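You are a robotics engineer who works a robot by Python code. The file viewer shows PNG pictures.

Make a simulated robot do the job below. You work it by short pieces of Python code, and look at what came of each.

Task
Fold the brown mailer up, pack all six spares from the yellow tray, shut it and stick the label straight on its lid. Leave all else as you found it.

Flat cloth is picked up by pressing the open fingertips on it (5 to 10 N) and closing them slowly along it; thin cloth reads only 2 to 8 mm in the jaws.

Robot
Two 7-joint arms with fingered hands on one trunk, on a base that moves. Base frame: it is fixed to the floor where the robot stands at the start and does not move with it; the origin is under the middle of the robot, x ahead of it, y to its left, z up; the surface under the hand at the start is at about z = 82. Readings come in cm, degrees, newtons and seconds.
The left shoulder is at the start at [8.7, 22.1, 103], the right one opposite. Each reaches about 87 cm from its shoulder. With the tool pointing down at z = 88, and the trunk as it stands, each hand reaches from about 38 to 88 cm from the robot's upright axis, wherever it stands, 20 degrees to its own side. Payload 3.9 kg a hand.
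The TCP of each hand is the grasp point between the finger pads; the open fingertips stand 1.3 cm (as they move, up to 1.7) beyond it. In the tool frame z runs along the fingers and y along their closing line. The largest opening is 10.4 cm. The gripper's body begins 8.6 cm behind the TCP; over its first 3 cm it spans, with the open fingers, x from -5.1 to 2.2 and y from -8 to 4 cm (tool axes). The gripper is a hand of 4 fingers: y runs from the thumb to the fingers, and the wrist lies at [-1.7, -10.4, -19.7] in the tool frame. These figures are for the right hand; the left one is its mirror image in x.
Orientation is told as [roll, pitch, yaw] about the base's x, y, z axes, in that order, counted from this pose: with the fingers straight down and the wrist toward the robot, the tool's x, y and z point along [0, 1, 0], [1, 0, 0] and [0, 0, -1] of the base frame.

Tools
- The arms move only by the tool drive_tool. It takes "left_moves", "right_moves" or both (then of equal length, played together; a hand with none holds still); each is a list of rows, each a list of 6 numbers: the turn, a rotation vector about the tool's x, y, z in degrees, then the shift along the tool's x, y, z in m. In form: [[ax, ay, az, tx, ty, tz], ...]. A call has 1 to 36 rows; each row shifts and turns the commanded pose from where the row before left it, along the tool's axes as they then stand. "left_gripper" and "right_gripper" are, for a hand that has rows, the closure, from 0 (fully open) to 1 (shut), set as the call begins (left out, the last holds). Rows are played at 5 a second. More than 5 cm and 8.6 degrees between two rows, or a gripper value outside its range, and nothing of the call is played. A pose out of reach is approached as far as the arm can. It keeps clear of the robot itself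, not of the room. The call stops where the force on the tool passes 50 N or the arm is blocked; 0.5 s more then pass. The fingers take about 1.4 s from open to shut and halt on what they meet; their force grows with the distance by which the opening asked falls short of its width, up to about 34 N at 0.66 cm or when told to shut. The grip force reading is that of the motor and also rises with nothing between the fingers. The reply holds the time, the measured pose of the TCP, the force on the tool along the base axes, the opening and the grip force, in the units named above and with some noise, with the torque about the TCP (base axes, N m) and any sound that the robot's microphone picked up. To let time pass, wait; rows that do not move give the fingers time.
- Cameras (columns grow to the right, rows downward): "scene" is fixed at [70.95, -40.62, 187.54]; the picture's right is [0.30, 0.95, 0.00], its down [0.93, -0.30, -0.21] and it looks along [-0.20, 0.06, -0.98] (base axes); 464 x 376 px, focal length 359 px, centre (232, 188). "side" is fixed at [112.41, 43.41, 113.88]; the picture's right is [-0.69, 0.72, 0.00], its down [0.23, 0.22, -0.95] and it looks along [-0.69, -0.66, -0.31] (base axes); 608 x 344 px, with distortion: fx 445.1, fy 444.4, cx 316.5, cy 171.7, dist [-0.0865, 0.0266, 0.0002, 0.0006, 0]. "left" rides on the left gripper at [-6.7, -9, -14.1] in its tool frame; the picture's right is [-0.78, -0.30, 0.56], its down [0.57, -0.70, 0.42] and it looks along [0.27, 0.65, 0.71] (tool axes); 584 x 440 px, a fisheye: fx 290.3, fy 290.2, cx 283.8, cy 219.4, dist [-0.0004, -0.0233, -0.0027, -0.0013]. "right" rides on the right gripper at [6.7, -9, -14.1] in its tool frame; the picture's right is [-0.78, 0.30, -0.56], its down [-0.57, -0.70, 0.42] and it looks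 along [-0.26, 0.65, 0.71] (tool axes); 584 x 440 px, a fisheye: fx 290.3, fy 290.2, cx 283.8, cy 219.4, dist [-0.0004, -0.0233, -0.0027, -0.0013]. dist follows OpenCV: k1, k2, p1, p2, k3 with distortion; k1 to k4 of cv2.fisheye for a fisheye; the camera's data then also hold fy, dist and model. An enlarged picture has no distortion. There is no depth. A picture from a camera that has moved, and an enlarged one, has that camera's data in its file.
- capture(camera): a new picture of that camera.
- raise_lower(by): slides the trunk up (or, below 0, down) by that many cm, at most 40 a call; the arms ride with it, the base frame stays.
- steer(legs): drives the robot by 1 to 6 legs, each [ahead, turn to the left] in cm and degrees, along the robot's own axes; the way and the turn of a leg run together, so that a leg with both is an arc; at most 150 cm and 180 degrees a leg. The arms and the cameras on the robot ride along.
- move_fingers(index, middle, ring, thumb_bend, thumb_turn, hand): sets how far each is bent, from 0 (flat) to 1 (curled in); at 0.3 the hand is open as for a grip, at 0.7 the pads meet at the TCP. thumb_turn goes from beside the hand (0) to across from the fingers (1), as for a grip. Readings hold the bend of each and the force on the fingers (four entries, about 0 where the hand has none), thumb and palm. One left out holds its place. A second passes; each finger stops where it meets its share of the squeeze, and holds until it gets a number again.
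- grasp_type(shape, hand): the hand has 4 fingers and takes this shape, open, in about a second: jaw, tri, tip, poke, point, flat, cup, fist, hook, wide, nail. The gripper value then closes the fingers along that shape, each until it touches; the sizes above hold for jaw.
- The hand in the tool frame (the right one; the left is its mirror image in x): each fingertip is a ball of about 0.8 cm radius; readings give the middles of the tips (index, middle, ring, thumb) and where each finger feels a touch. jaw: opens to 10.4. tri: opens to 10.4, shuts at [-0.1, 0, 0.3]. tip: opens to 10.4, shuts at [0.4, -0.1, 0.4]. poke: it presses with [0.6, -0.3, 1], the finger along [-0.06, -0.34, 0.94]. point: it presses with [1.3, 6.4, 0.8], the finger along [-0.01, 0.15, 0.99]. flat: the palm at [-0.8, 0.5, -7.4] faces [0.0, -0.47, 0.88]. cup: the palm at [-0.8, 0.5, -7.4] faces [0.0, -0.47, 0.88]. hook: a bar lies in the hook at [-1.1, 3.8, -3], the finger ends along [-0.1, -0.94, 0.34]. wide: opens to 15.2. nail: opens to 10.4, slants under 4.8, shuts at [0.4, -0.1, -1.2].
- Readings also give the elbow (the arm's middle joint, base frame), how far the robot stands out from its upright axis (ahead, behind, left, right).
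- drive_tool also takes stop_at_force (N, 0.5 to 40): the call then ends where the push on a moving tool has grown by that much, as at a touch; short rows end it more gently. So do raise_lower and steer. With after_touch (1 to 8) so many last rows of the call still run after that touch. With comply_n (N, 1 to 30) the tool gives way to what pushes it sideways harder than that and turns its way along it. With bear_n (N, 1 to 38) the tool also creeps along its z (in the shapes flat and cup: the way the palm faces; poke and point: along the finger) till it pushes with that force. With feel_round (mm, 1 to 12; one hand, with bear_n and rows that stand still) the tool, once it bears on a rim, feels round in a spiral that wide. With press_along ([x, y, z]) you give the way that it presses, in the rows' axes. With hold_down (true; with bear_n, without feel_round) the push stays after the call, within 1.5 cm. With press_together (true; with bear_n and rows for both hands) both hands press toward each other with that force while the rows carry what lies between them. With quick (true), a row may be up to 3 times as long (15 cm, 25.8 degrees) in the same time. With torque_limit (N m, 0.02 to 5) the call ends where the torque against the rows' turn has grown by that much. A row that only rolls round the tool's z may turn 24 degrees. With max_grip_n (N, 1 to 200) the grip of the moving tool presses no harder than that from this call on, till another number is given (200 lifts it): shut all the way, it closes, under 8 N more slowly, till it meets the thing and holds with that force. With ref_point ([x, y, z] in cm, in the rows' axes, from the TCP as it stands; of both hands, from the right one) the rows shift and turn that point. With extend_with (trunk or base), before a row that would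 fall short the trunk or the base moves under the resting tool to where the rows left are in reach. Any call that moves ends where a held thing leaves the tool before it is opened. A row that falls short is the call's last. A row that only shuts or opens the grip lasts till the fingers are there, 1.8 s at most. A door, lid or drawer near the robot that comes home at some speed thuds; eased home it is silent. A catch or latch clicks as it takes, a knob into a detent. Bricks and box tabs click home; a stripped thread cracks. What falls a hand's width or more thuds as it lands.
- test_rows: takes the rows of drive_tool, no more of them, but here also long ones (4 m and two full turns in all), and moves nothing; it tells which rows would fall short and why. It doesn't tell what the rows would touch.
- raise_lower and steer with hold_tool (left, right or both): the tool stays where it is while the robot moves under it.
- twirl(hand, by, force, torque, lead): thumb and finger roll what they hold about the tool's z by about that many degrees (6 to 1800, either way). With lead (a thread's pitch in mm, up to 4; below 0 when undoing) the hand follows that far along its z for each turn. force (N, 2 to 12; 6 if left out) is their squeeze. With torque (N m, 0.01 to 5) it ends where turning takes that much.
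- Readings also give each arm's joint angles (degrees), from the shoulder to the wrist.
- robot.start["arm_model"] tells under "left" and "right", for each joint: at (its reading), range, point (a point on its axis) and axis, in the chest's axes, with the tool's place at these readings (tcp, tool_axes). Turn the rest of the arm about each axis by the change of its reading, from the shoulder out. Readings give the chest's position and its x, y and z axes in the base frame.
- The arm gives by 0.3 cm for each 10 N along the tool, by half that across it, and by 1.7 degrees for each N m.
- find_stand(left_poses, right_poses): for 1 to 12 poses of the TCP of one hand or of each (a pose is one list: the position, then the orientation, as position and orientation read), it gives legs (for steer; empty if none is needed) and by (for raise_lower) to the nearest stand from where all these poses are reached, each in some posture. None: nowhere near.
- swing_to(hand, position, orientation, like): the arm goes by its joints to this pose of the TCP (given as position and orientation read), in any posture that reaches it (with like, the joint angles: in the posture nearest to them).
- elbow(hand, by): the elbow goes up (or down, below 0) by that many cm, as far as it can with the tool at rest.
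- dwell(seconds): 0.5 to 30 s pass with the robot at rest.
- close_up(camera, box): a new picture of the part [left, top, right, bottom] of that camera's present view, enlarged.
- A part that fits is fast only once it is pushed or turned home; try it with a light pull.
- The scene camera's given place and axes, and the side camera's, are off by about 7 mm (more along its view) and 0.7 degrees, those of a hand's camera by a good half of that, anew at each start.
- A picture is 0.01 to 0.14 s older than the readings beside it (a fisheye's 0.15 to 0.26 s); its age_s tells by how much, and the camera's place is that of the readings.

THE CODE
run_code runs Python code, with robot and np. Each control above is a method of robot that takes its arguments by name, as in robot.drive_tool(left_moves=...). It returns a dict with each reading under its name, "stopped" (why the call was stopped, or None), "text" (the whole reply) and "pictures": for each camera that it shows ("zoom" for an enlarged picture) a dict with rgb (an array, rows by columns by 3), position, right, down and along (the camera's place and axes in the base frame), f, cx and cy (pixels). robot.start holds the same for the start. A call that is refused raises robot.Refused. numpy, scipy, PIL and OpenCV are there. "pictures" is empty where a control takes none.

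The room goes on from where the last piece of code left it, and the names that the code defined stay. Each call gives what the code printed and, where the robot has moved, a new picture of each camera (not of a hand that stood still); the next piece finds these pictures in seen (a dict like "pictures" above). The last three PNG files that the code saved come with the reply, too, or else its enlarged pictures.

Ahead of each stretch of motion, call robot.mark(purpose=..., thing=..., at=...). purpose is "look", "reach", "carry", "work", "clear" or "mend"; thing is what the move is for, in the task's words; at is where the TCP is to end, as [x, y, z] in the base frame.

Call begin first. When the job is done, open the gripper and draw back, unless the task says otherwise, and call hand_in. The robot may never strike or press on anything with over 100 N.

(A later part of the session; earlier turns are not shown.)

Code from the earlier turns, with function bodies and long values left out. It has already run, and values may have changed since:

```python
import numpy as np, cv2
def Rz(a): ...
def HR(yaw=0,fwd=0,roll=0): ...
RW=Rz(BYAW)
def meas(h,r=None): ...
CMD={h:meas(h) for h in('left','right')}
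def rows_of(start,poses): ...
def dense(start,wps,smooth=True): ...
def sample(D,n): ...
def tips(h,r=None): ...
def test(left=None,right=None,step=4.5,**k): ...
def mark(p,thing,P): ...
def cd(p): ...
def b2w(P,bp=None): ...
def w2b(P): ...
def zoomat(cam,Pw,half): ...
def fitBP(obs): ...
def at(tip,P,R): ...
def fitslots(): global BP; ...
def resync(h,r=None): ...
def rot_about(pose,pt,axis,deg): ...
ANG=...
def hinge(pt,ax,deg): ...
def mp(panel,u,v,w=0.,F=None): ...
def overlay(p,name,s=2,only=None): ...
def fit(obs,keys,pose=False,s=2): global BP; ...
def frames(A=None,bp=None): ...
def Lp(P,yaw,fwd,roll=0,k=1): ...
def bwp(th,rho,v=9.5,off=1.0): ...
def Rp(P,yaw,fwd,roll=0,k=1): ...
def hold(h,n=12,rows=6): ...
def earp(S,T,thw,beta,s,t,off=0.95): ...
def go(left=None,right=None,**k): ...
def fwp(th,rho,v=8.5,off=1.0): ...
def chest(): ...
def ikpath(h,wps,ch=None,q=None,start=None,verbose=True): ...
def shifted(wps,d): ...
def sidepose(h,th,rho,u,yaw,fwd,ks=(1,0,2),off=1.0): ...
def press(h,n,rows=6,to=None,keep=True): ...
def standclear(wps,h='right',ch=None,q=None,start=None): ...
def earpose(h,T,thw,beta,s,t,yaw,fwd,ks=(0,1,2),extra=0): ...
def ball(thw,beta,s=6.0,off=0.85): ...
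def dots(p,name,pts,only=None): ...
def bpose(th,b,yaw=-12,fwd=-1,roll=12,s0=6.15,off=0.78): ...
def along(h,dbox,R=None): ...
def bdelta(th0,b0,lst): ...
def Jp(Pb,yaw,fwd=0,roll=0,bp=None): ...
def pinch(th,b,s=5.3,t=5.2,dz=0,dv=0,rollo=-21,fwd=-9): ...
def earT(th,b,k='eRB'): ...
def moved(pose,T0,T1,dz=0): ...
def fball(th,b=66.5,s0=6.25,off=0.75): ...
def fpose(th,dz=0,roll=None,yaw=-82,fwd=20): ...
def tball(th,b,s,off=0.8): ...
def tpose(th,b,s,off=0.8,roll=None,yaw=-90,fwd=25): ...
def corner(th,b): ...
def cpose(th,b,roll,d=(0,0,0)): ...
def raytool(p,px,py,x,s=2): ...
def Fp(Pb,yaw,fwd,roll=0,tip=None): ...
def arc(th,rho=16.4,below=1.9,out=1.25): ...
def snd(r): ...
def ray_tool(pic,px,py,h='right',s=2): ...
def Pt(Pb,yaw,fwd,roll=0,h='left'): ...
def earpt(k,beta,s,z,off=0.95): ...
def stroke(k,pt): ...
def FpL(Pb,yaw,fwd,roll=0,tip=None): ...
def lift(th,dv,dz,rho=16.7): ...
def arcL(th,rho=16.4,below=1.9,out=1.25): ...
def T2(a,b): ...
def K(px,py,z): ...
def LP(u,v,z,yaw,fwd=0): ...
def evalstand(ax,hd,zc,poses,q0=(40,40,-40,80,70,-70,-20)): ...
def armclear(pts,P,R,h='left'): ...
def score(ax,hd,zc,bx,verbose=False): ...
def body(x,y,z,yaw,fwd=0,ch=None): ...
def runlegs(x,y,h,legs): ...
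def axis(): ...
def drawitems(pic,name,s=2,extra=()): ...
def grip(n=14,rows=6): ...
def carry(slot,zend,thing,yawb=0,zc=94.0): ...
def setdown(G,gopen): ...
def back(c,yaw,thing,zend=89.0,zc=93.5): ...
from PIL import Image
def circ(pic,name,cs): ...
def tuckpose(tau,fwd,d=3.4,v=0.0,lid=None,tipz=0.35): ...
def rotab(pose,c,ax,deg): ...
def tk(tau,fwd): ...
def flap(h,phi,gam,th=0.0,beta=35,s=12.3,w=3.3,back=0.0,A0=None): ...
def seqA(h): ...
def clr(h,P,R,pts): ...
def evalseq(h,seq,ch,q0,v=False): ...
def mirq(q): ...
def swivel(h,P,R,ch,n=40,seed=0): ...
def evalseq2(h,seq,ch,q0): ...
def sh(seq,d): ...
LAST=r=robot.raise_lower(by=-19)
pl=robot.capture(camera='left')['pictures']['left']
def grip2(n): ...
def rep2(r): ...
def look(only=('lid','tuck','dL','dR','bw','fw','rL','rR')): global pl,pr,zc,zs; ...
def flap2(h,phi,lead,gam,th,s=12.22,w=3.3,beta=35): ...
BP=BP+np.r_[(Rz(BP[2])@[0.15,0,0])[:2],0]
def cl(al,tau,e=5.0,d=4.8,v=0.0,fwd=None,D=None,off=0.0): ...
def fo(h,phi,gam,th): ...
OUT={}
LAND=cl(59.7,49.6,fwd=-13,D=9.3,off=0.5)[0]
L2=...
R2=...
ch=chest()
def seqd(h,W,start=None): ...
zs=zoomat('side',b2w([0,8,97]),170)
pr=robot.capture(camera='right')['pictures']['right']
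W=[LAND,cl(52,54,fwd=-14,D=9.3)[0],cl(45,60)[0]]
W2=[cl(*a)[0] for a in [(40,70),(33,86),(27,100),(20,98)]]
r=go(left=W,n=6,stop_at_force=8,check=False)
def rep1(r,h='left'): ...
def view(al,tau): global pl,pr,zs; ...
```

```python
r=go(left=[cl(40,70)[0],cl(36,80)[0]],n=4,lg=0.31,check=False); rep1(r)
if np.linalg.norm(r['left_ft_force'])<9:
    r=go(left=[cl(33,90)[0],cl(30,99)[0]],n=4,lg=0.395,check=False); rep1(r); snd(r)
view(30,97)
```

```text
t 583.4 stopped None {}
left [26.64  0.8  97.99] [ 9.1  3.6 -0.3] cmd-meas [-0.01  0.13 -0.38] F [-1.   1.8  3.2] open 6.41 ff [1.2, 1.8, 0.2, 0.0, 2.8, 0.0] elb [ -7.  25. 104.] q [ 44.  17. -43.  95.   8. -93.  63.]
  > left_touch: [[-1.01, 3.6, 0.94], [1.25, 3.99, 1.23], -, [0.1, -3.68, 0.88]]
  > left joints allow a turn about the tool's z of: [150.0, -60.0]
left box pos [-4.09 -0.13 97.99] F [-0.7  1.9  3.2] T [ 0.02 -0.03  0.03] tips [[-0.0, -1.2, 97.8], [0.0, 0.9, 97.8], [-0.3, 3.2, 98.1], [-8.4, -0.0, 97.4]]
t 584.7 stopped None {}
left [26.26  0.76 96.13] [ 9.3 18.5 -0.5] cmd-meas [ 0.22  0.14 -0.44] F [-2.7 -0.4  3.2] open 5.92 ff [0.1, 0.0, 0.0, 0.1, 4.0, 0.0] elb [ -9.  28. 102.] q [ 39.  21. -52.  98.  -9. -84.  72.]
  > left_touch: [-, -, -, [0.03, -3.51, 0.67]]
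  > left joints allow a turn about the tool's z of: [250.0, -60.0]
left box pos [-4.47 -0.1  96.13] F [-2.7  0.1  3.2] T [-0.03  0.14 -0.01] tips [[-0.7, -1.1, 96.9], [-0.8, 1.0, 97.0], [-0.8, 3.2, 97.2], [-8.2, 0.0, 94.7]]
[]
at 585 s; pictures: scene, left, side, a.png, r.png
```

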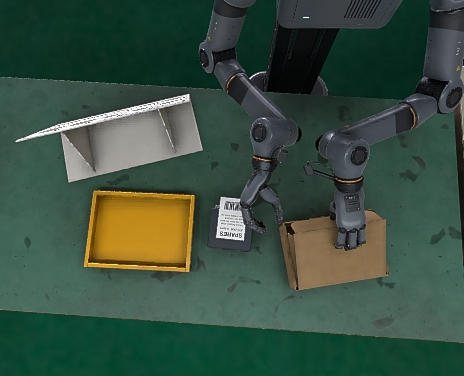

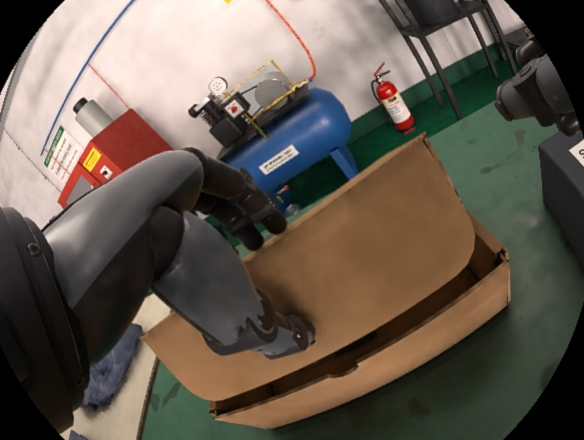

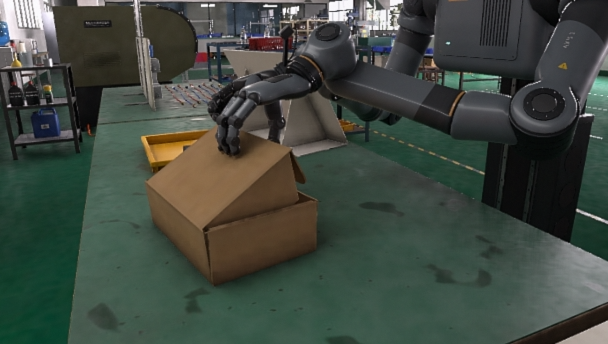

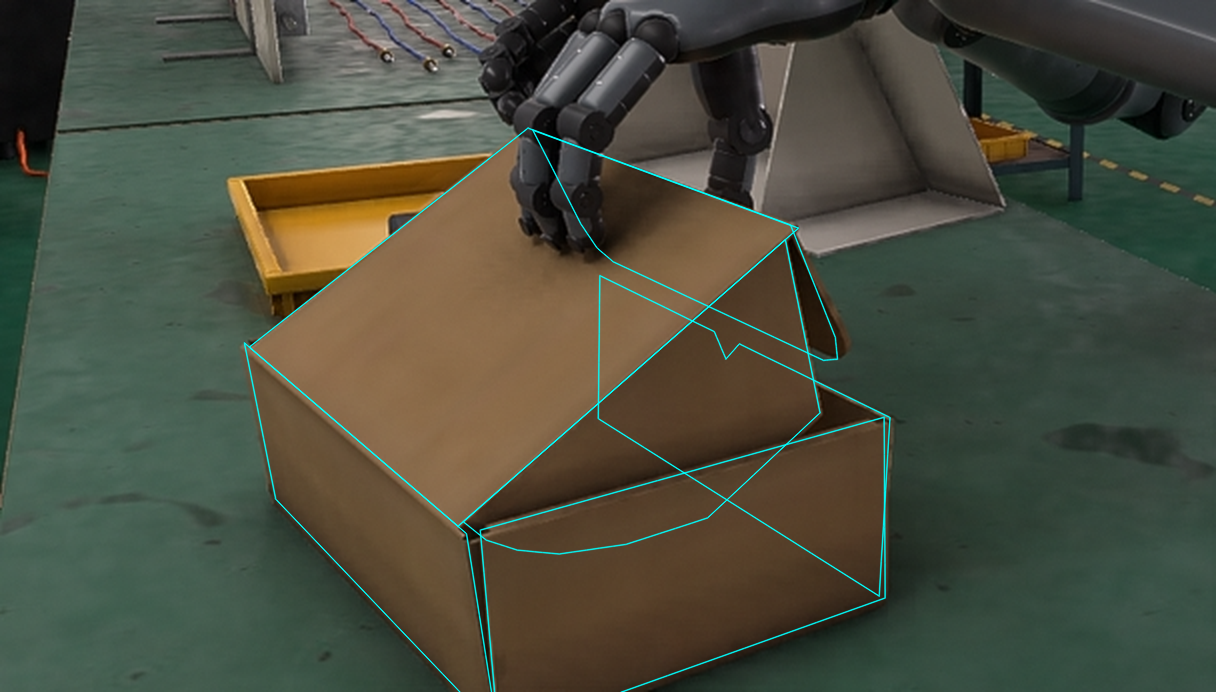

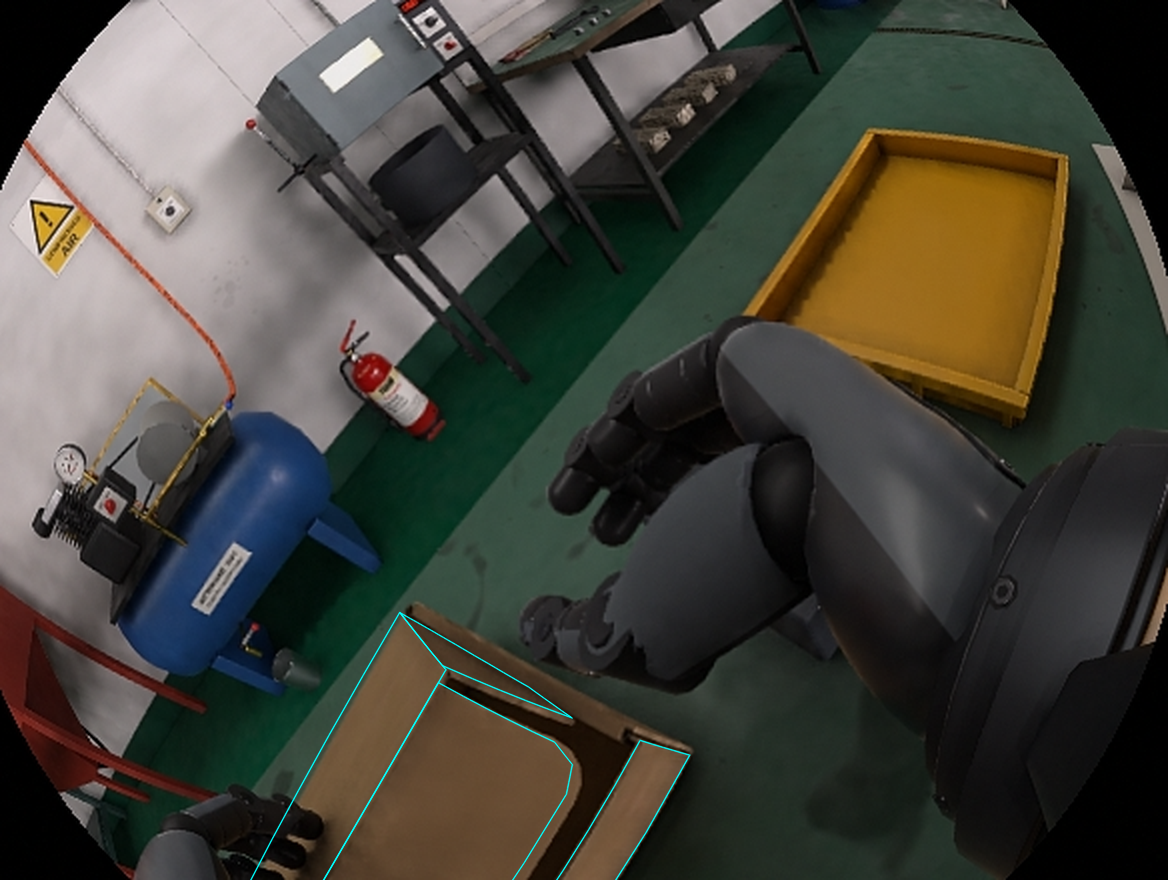

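```python
r=go(left=[cl(28.5,102)[0],cl(26,102)[0]],n=3,lg=0.45,check=False); rep1(r); snd(r)
view(26.5,99)
pl=robot.capture(camera='left')['pictures']['left']; overlay(pl,'l.png',only=['tuck','fw'])
```

```text
t 585.8 stopped None {}
left [26.08  0.64 95.01] [ 9.2 24.1 -0.4] cmd-meas [ 0.15  0.22 -0.3 ] F [-2.8  0.3  2.9] open 5.88 ff [0.0, 0.0, 0.1, 0.1, 4.0, 0.1] elb [-10.  28. 101.] q [ 37.  22. -55.  98. -16. -80.  76.]
  > left_touch: [-, -, -, [0.09, -3.53, 0.65]]
  > left joints allow a turn about the tool's z of: [260.0, -30.0]
left box pos [-4.66 -0.19 95.01] F [-2.8  0.8  2.9] T [ 0.01  0.13 -0.05] tips [[-1.2, -1.2, 96.1], [-1.2, 0.9, 96.1], [-1.3, 3.1, 96.4], [-8.2, -0.1, 93.1]]
[]
at 586 s; pictures: scene, left, side, a.png, r.png, l.png
```

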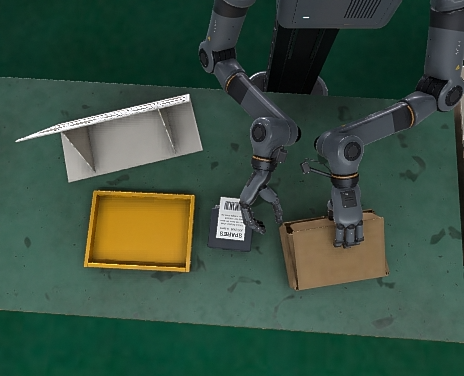

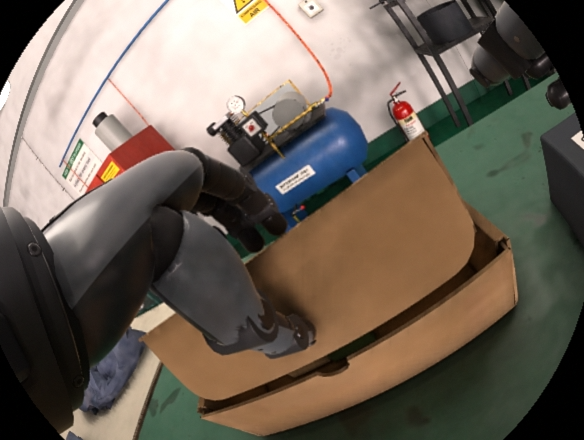

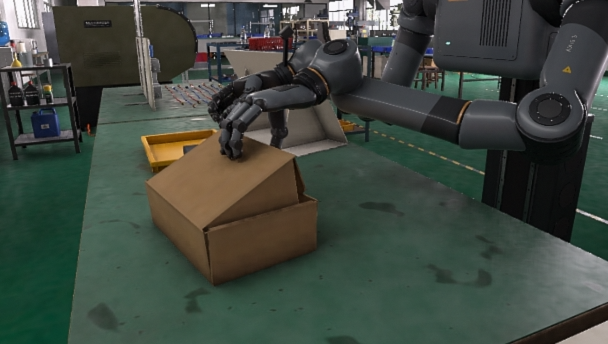

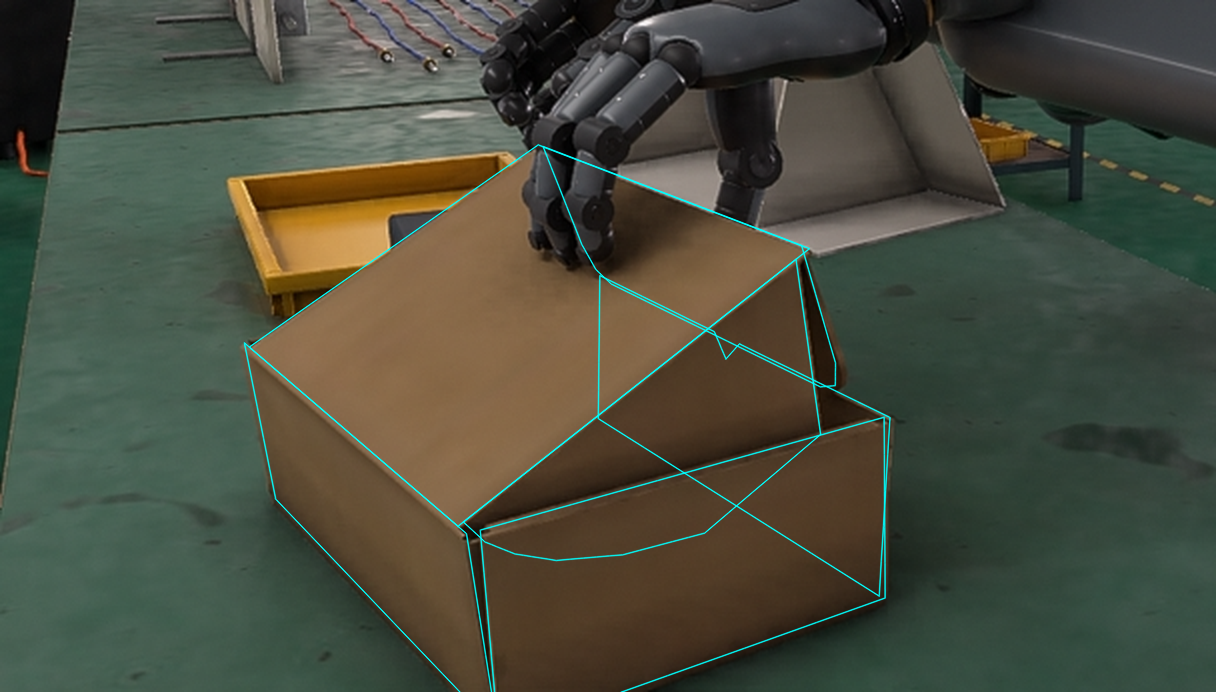

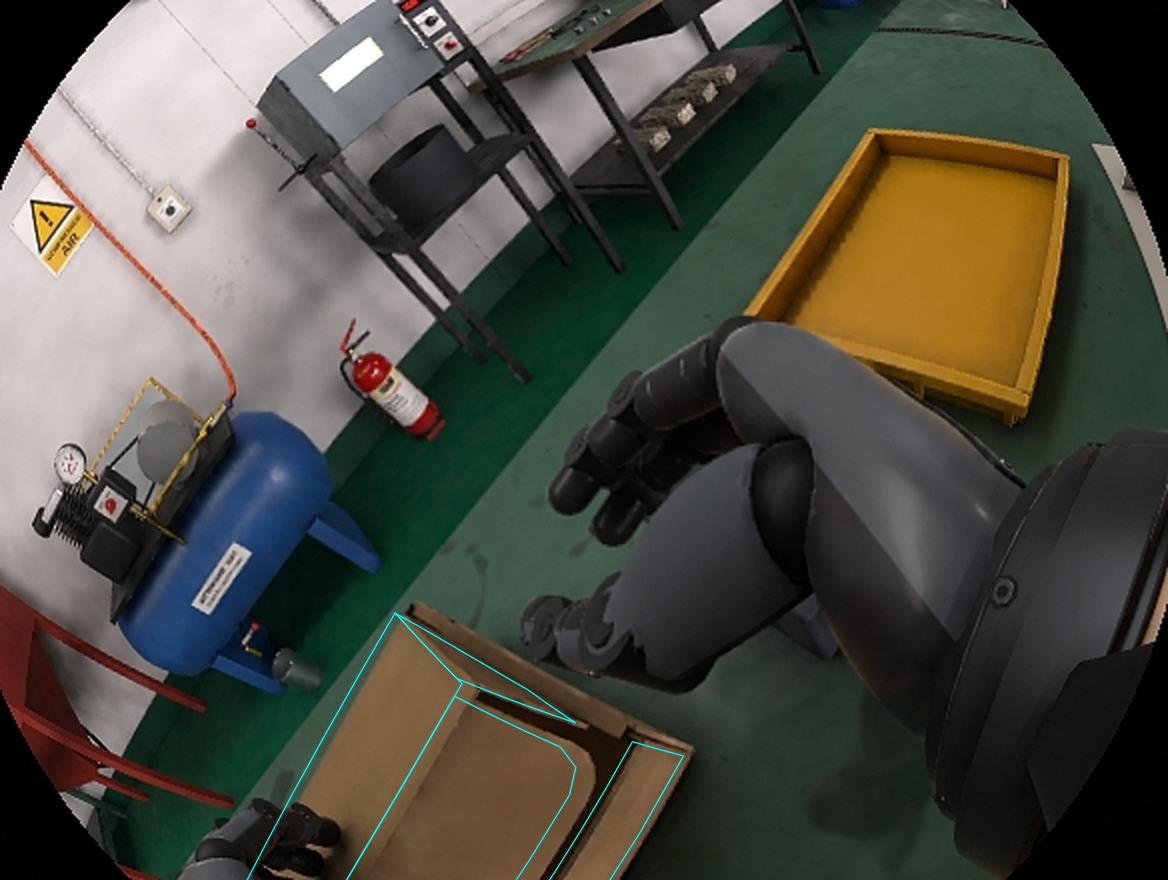

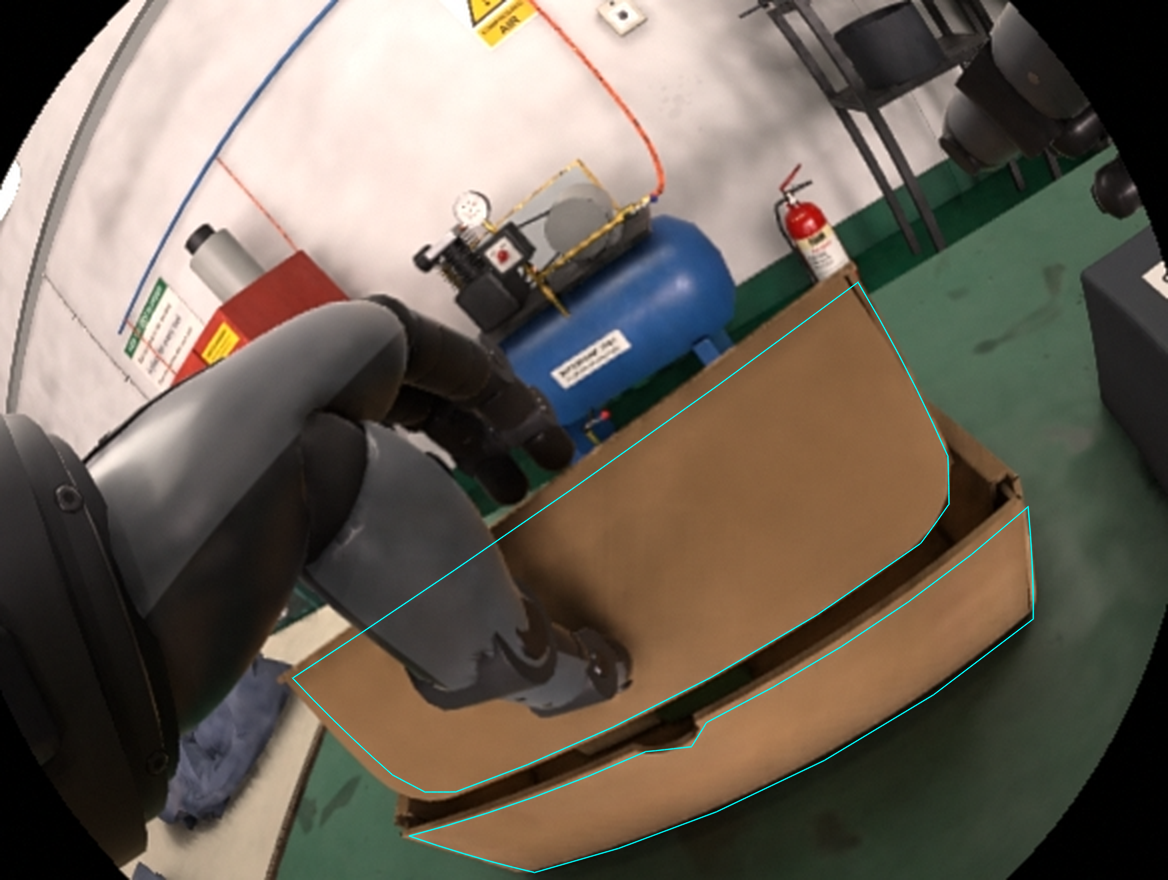

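```python
B=Rz(BP[2]); hg=mp('bw',16.42,0); axl=B@np.array([0,-1.,0])
P,R=CMD['left']
W=[rotab((P+B@[0.3,0,0],R),hg,axl,2.0),rotab((P+B@[0.3,0,0],R),hg,axl,6.3)]
print([w2b(w[0]).round(2) for w in W],[w2b(w[0]+w[1]@np.array(LAST['left_fingertips'][3])).round(2) for w in W])
r=go(left=W,n=4,stop_at_force=6,check=False); rep1(r); snd(r)
view(20.5,97)
pl=robot.capture(camera='left')['pictures']['left']; overlay(pl,'l.png',only=['tuck','fw'])
```

```text
[array([-4.34,  0.  , 94.24]), array([-4.61,  0.  , 93.23])] [array([-7.83,  0.13, 92.21]), array([-7.94,  0.13, 90.95])]
t 587.0 stopped None {}
left [25.86  0.56 93.54] [ 8.8 30.3 -0.2] cmd-meas [ 0.23  0.28 -0.31] F [-2.8 -0.7  1.2] open 5.72 ff [0.2, 0.6, 0.0, 0.1, 3.9, 0.0] elb [-11.  28. 101.] q [ 34.  23. -59.  96. -25. -77.  82.]
  > left_touch: [-, [1.08, 3.09, 0.84], -, [-0.05, -3.2, 0.76]]
  > left joints allow a turn about the tool's z of: [270.0, -30.0]
left box pos [-4.89 -0.24 93.54] F [-2.9 -0.3  1.2] T [-0.04  0.11  0.01] tips [[-1.4, -1.3, 95.1], [-1.6, 0.8, 95.0], [-1.7, 3.1, 95.3], [-7.9, -0.3, 91.5]]
[]
at 587 s; pictures: scene, left, side, a.png, r.png, l.png
```

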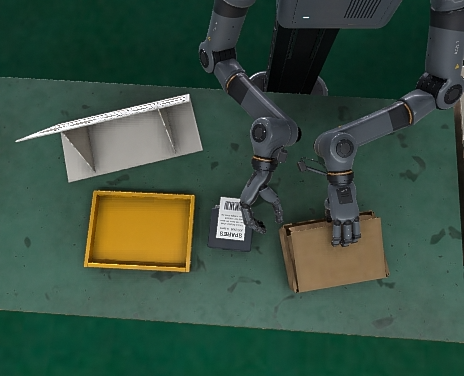

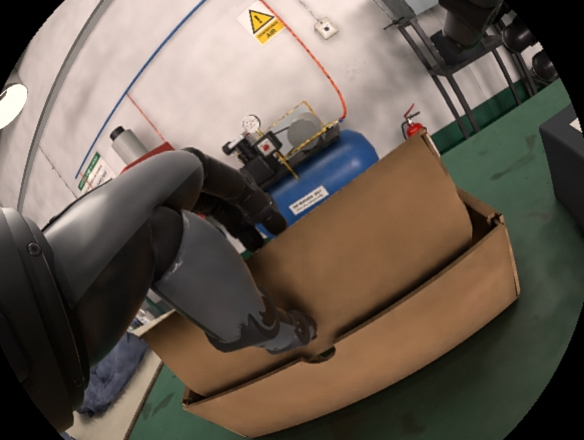

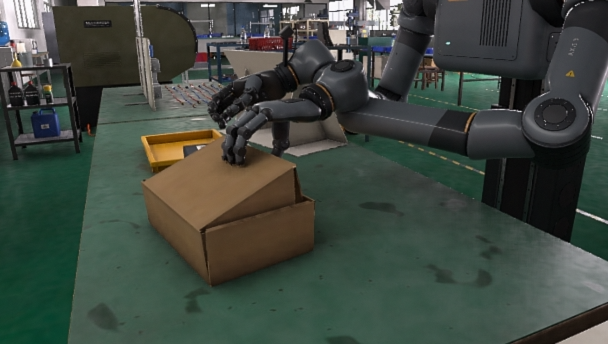

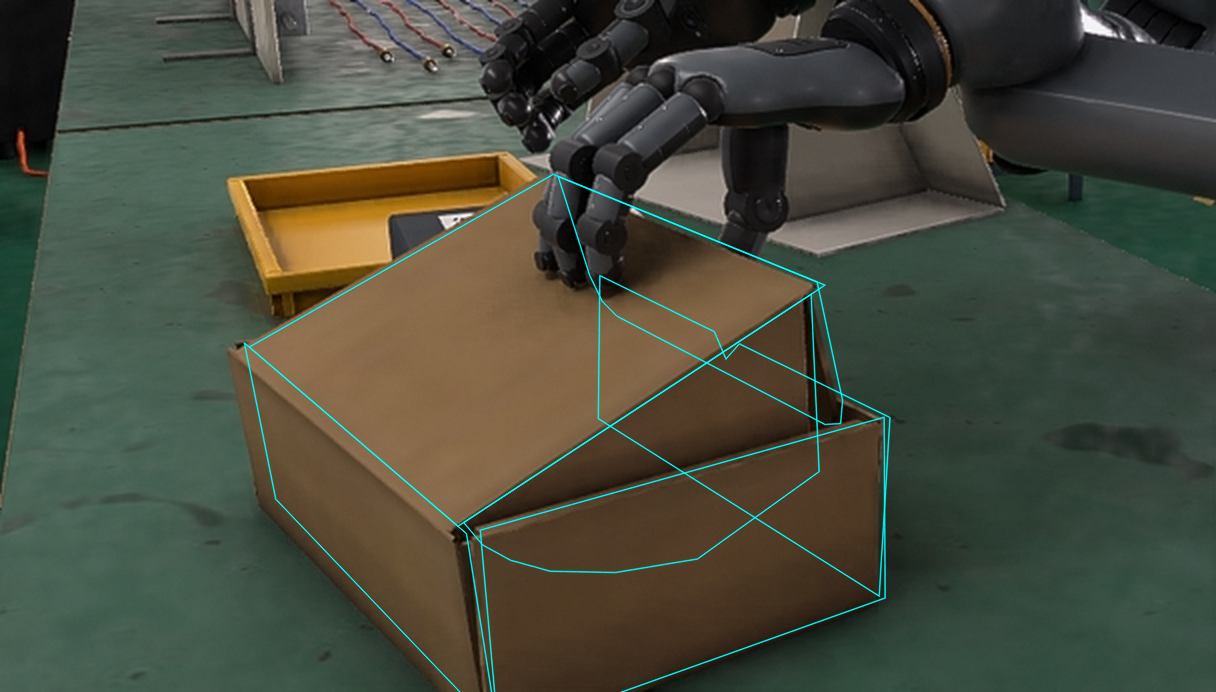

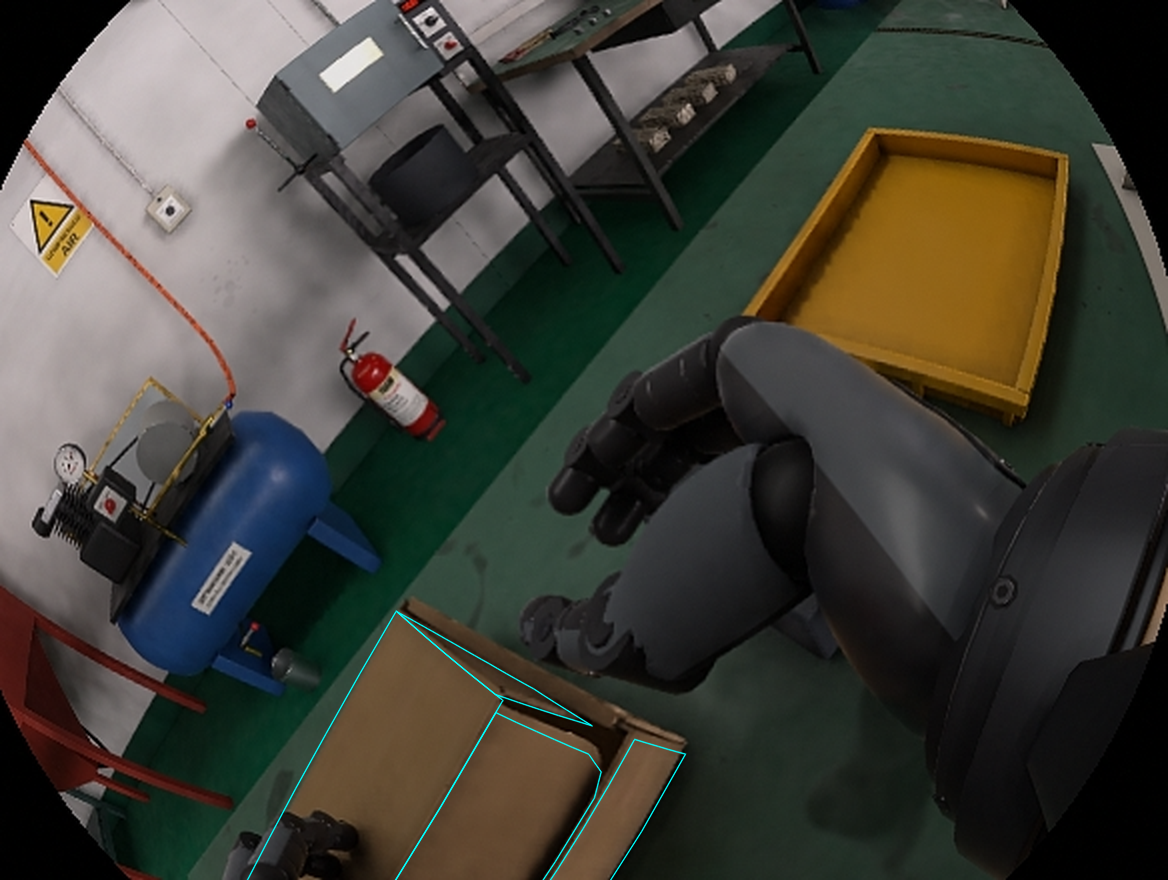

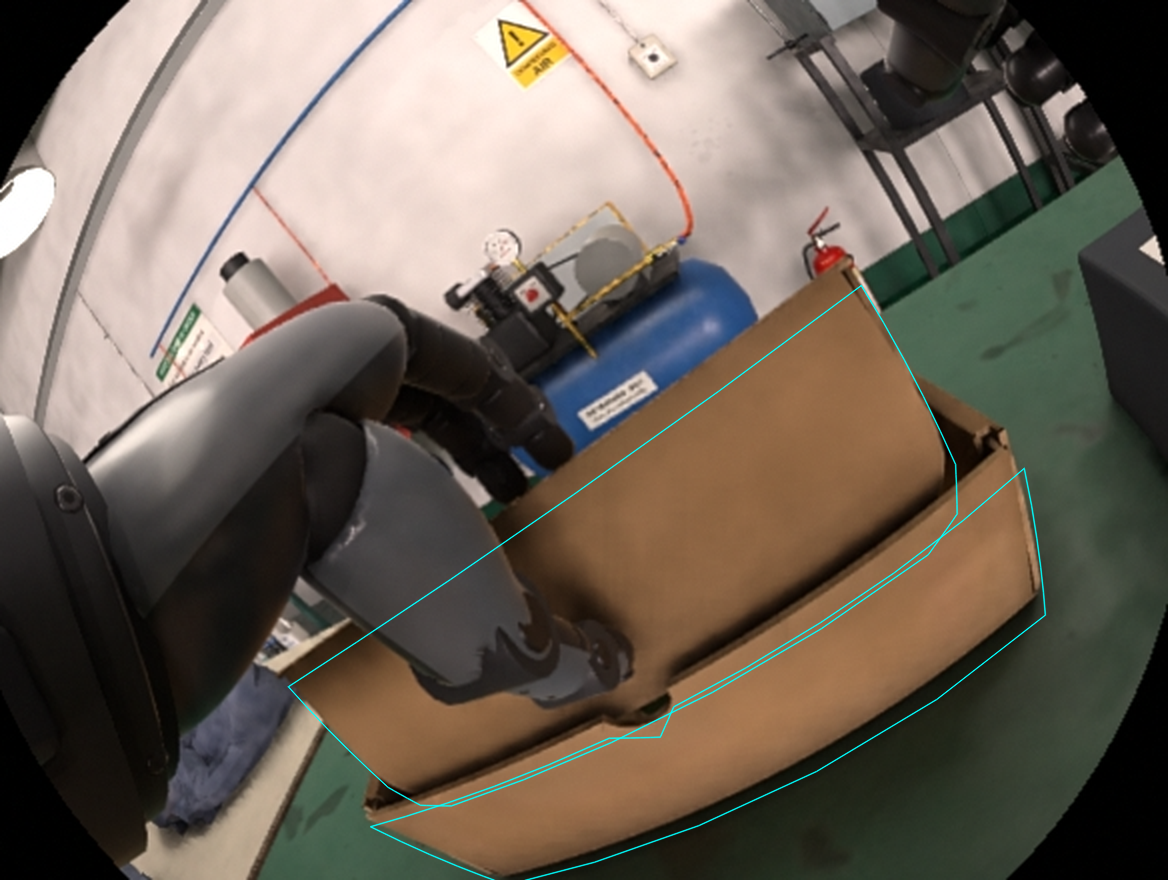

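```python
BP=BP+np.r_[(B@[0.6,0,0])[:2],0]; hg=mp('bw',16.42,0)
LAST=r=robot.move_fingers(hand='left',thumb_bend=0.27); rep1(r); print(r['left_finger forces'])
pl=robot.capture(camera='left')['pictures']['left']; Image.fromarray(pl['rgb']).resize((1168,880)).save('l.png')
```

```text
left box pos [-5.12 -0.06 93.33] F [-0.   0.1 -0.5] T [ 0.    0.   -0.01] tips [[-1.7, -1.1, 94.8], [-1.8, 1.1, 94.7], [-2.0, 3.3, 95.1], [-10.4, 0.3, 90.2]]
[0.0, 0.0, 0.0, 0.1, 0.0, 0.1]
at 588 s; pictures: scene, left, side, l.png
```

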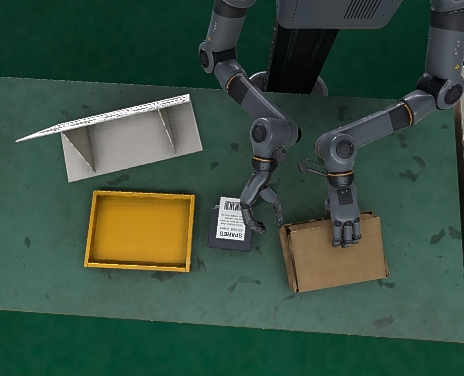

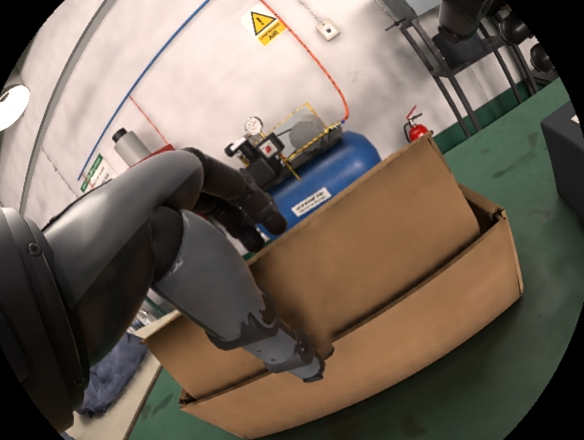

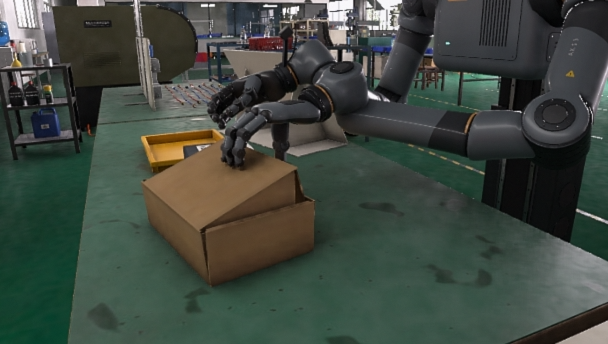

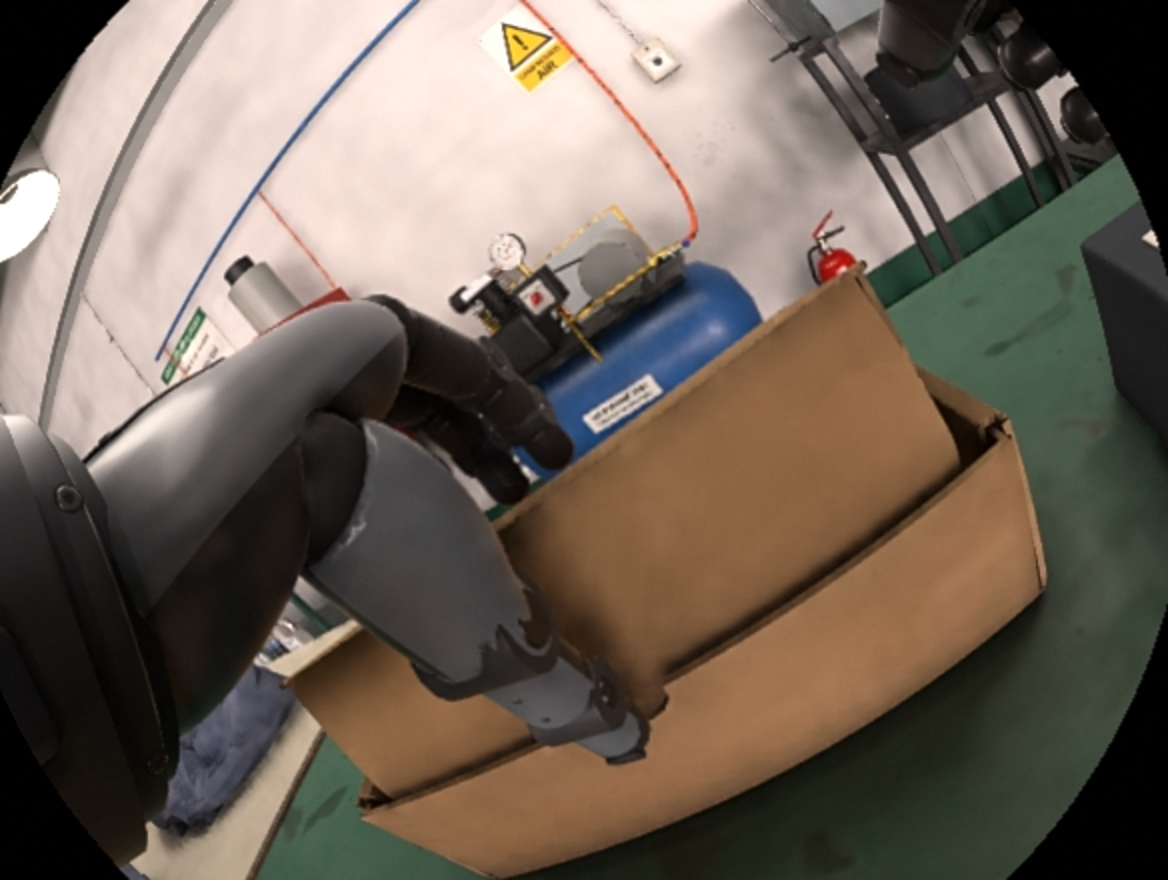

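```python
tm=np.array(r['left_fingertips'][1]); CMD['left']=meas('left')
W=[at(tm,b2w([-2.35,1.1,92.9]),HR(BP[2],28,0)),at(tm,b2w([-2.65,1.1,91.3]),HR(BP[2],25,0)),at(tm,b2w([-2.7,1.1,90.1]),HR(BP[2],24,0))]
mark('work','lid of the mailer',W[-1][0])
r=go(left=W,n=8,stop_at_force=14); rep1(r); snd(r)
view(0,90)
pl=robot.capture(camera='left')['pictures']['left']; overlay(pl,'l.png',only=['lid','fw'])
```

```text
t 590.5 stopped None {}
left [25.12  0.6  89.34] [ 9.7 24.7  0.1] cmd-meas [ 0.08  0.03 -0.27] F [0.2 0.7 4.2] open 8.49 ff [0.1, 3.7, 0.0, 0.0, 0.0, 0.1] elb [-12.  28. 100.] q [ 33.  22. -60.  93. -22. -76.  82.]
  > left_touch: [-, [1.06, 3.82, 1.27], -, -]
  > left joints allow a turn about the tool's z of: [100.0, -60.0]
left box pos [-6.21 -0.08 89.34] F [0.3 0.7 4.2] T [ 0.05 -0.17  0.03] tips [[-2.6, -1.1, 90.5], [-2.5, 1.0, 90.6], [-2.9, 3.3, 90.8], [-11.9, 0.2, 86.7]]
[]
at 591 s; pictures: scene, left, side, a.png, r.png, l.png
```

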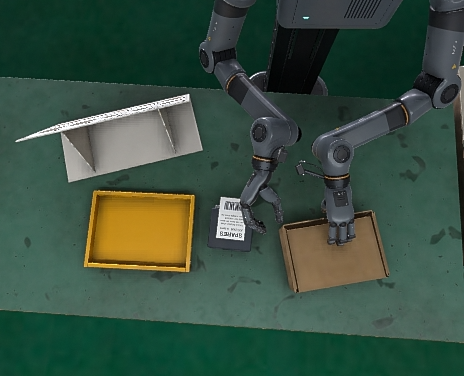

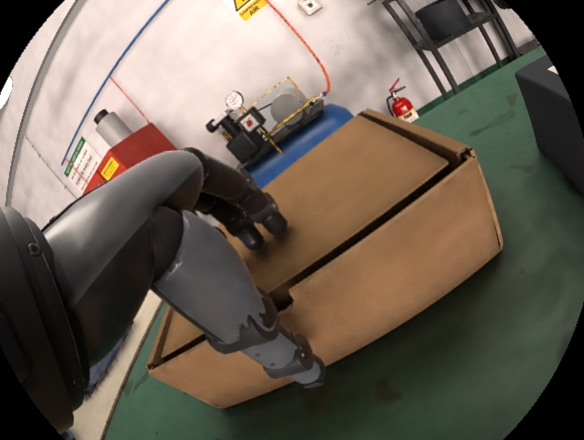

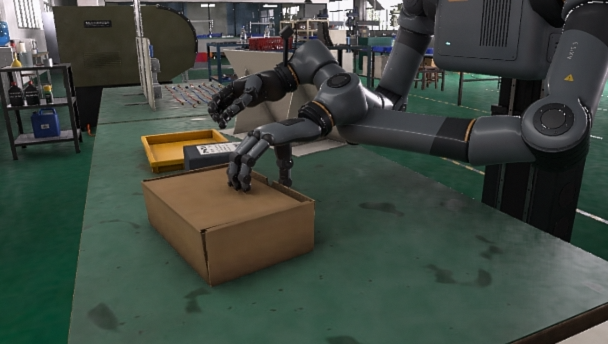

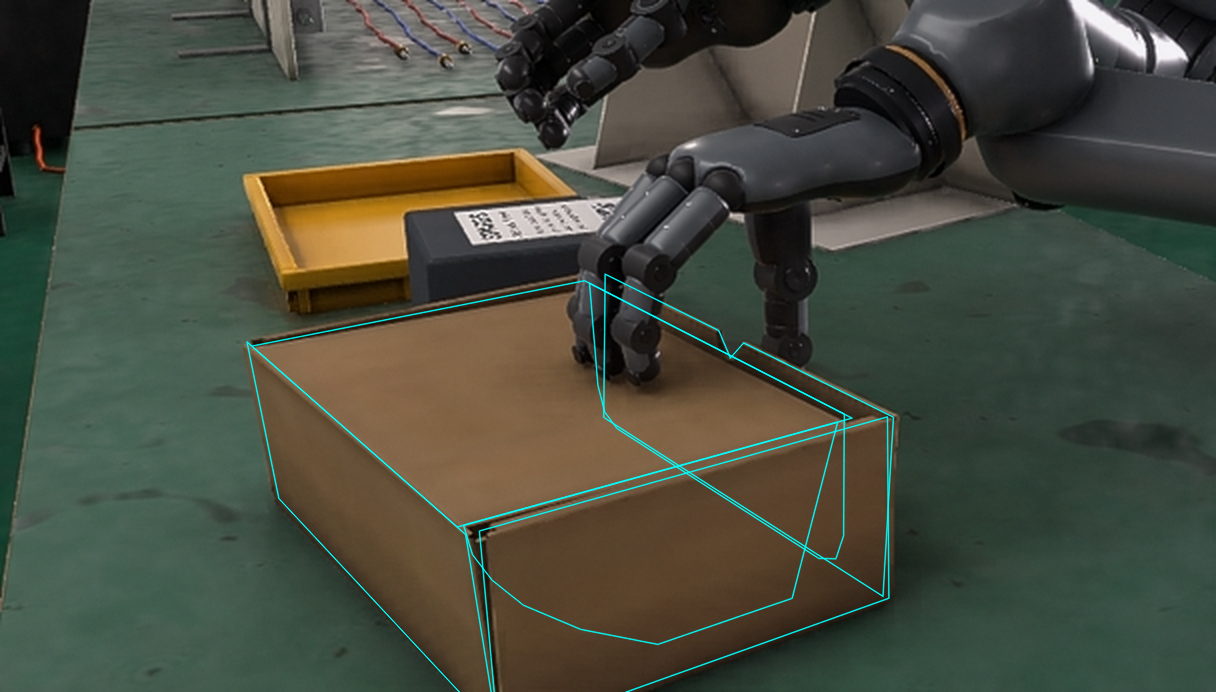

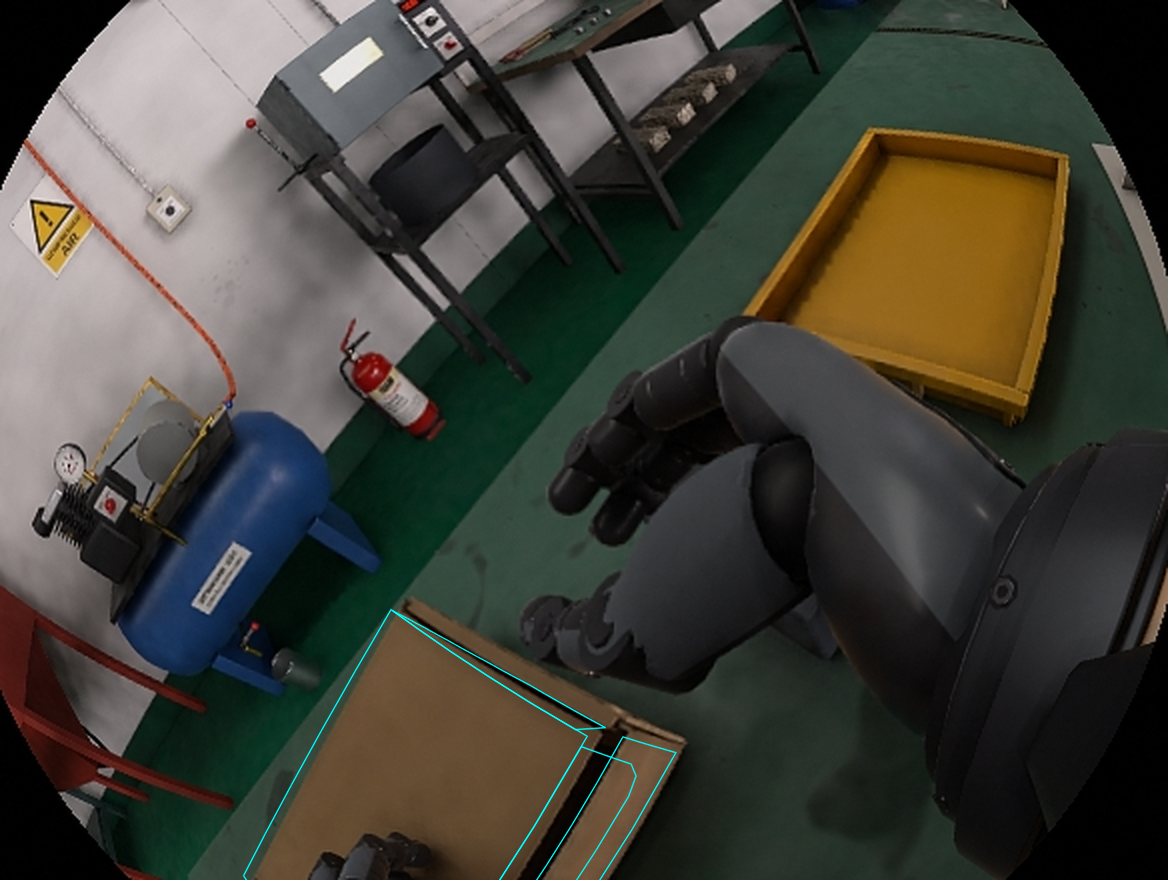

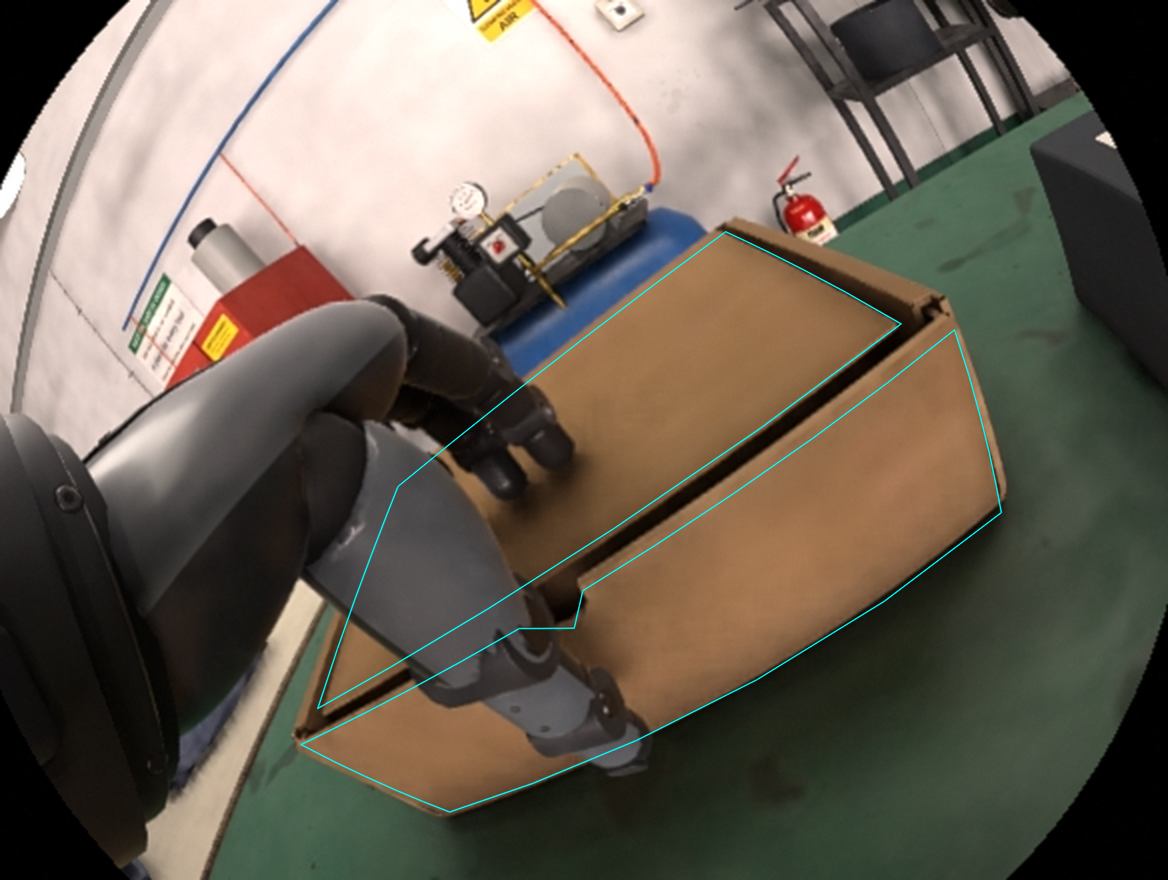

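```python
P,R=CMD['left']; T=P+B@np.array([-1.0,6,9])
mark('clear','lid of the mailer',T)
r=go(left=[(P+[0,0,3],R),(T,HR(BP[2]-10,22,0))],step=3); snd(r)
zs=zoomat('side',b2w([0,4,88]),130); overlay(zs,'a.png',only=['lid','bw','fw','oL']); Image.fromarray(zs['rgb']).resize((1216,688),Image.LANCZOS).save('a0.png')
zc=zoomat('scene',b2w([0,0,90]),65); Image.fromarray(zc['rgb']).resize((928,752),Image.LANCZOS).save('b0.png')
```

```text
t 591.8 stopped None {}
left [23.16  6.39 98.18] [-0.4 22.3 -0.5] cmd-meas [ 0.08  0.   -0.11] F [-0.3 -0.3 -0.4] open 8.49 ff [0.1, 0.1, 0.0, 0.1, 0.0, 0.0] elb [-13.  35. 102.] q [ 30.  36. -48. 116.  -6. -75.  65.]
  > left joints allow a turn about the tool's z of: [260.0, -80.0]
[]
at 592 s; pictures: scene, left, side, a.png, a0.png, b0.png
```

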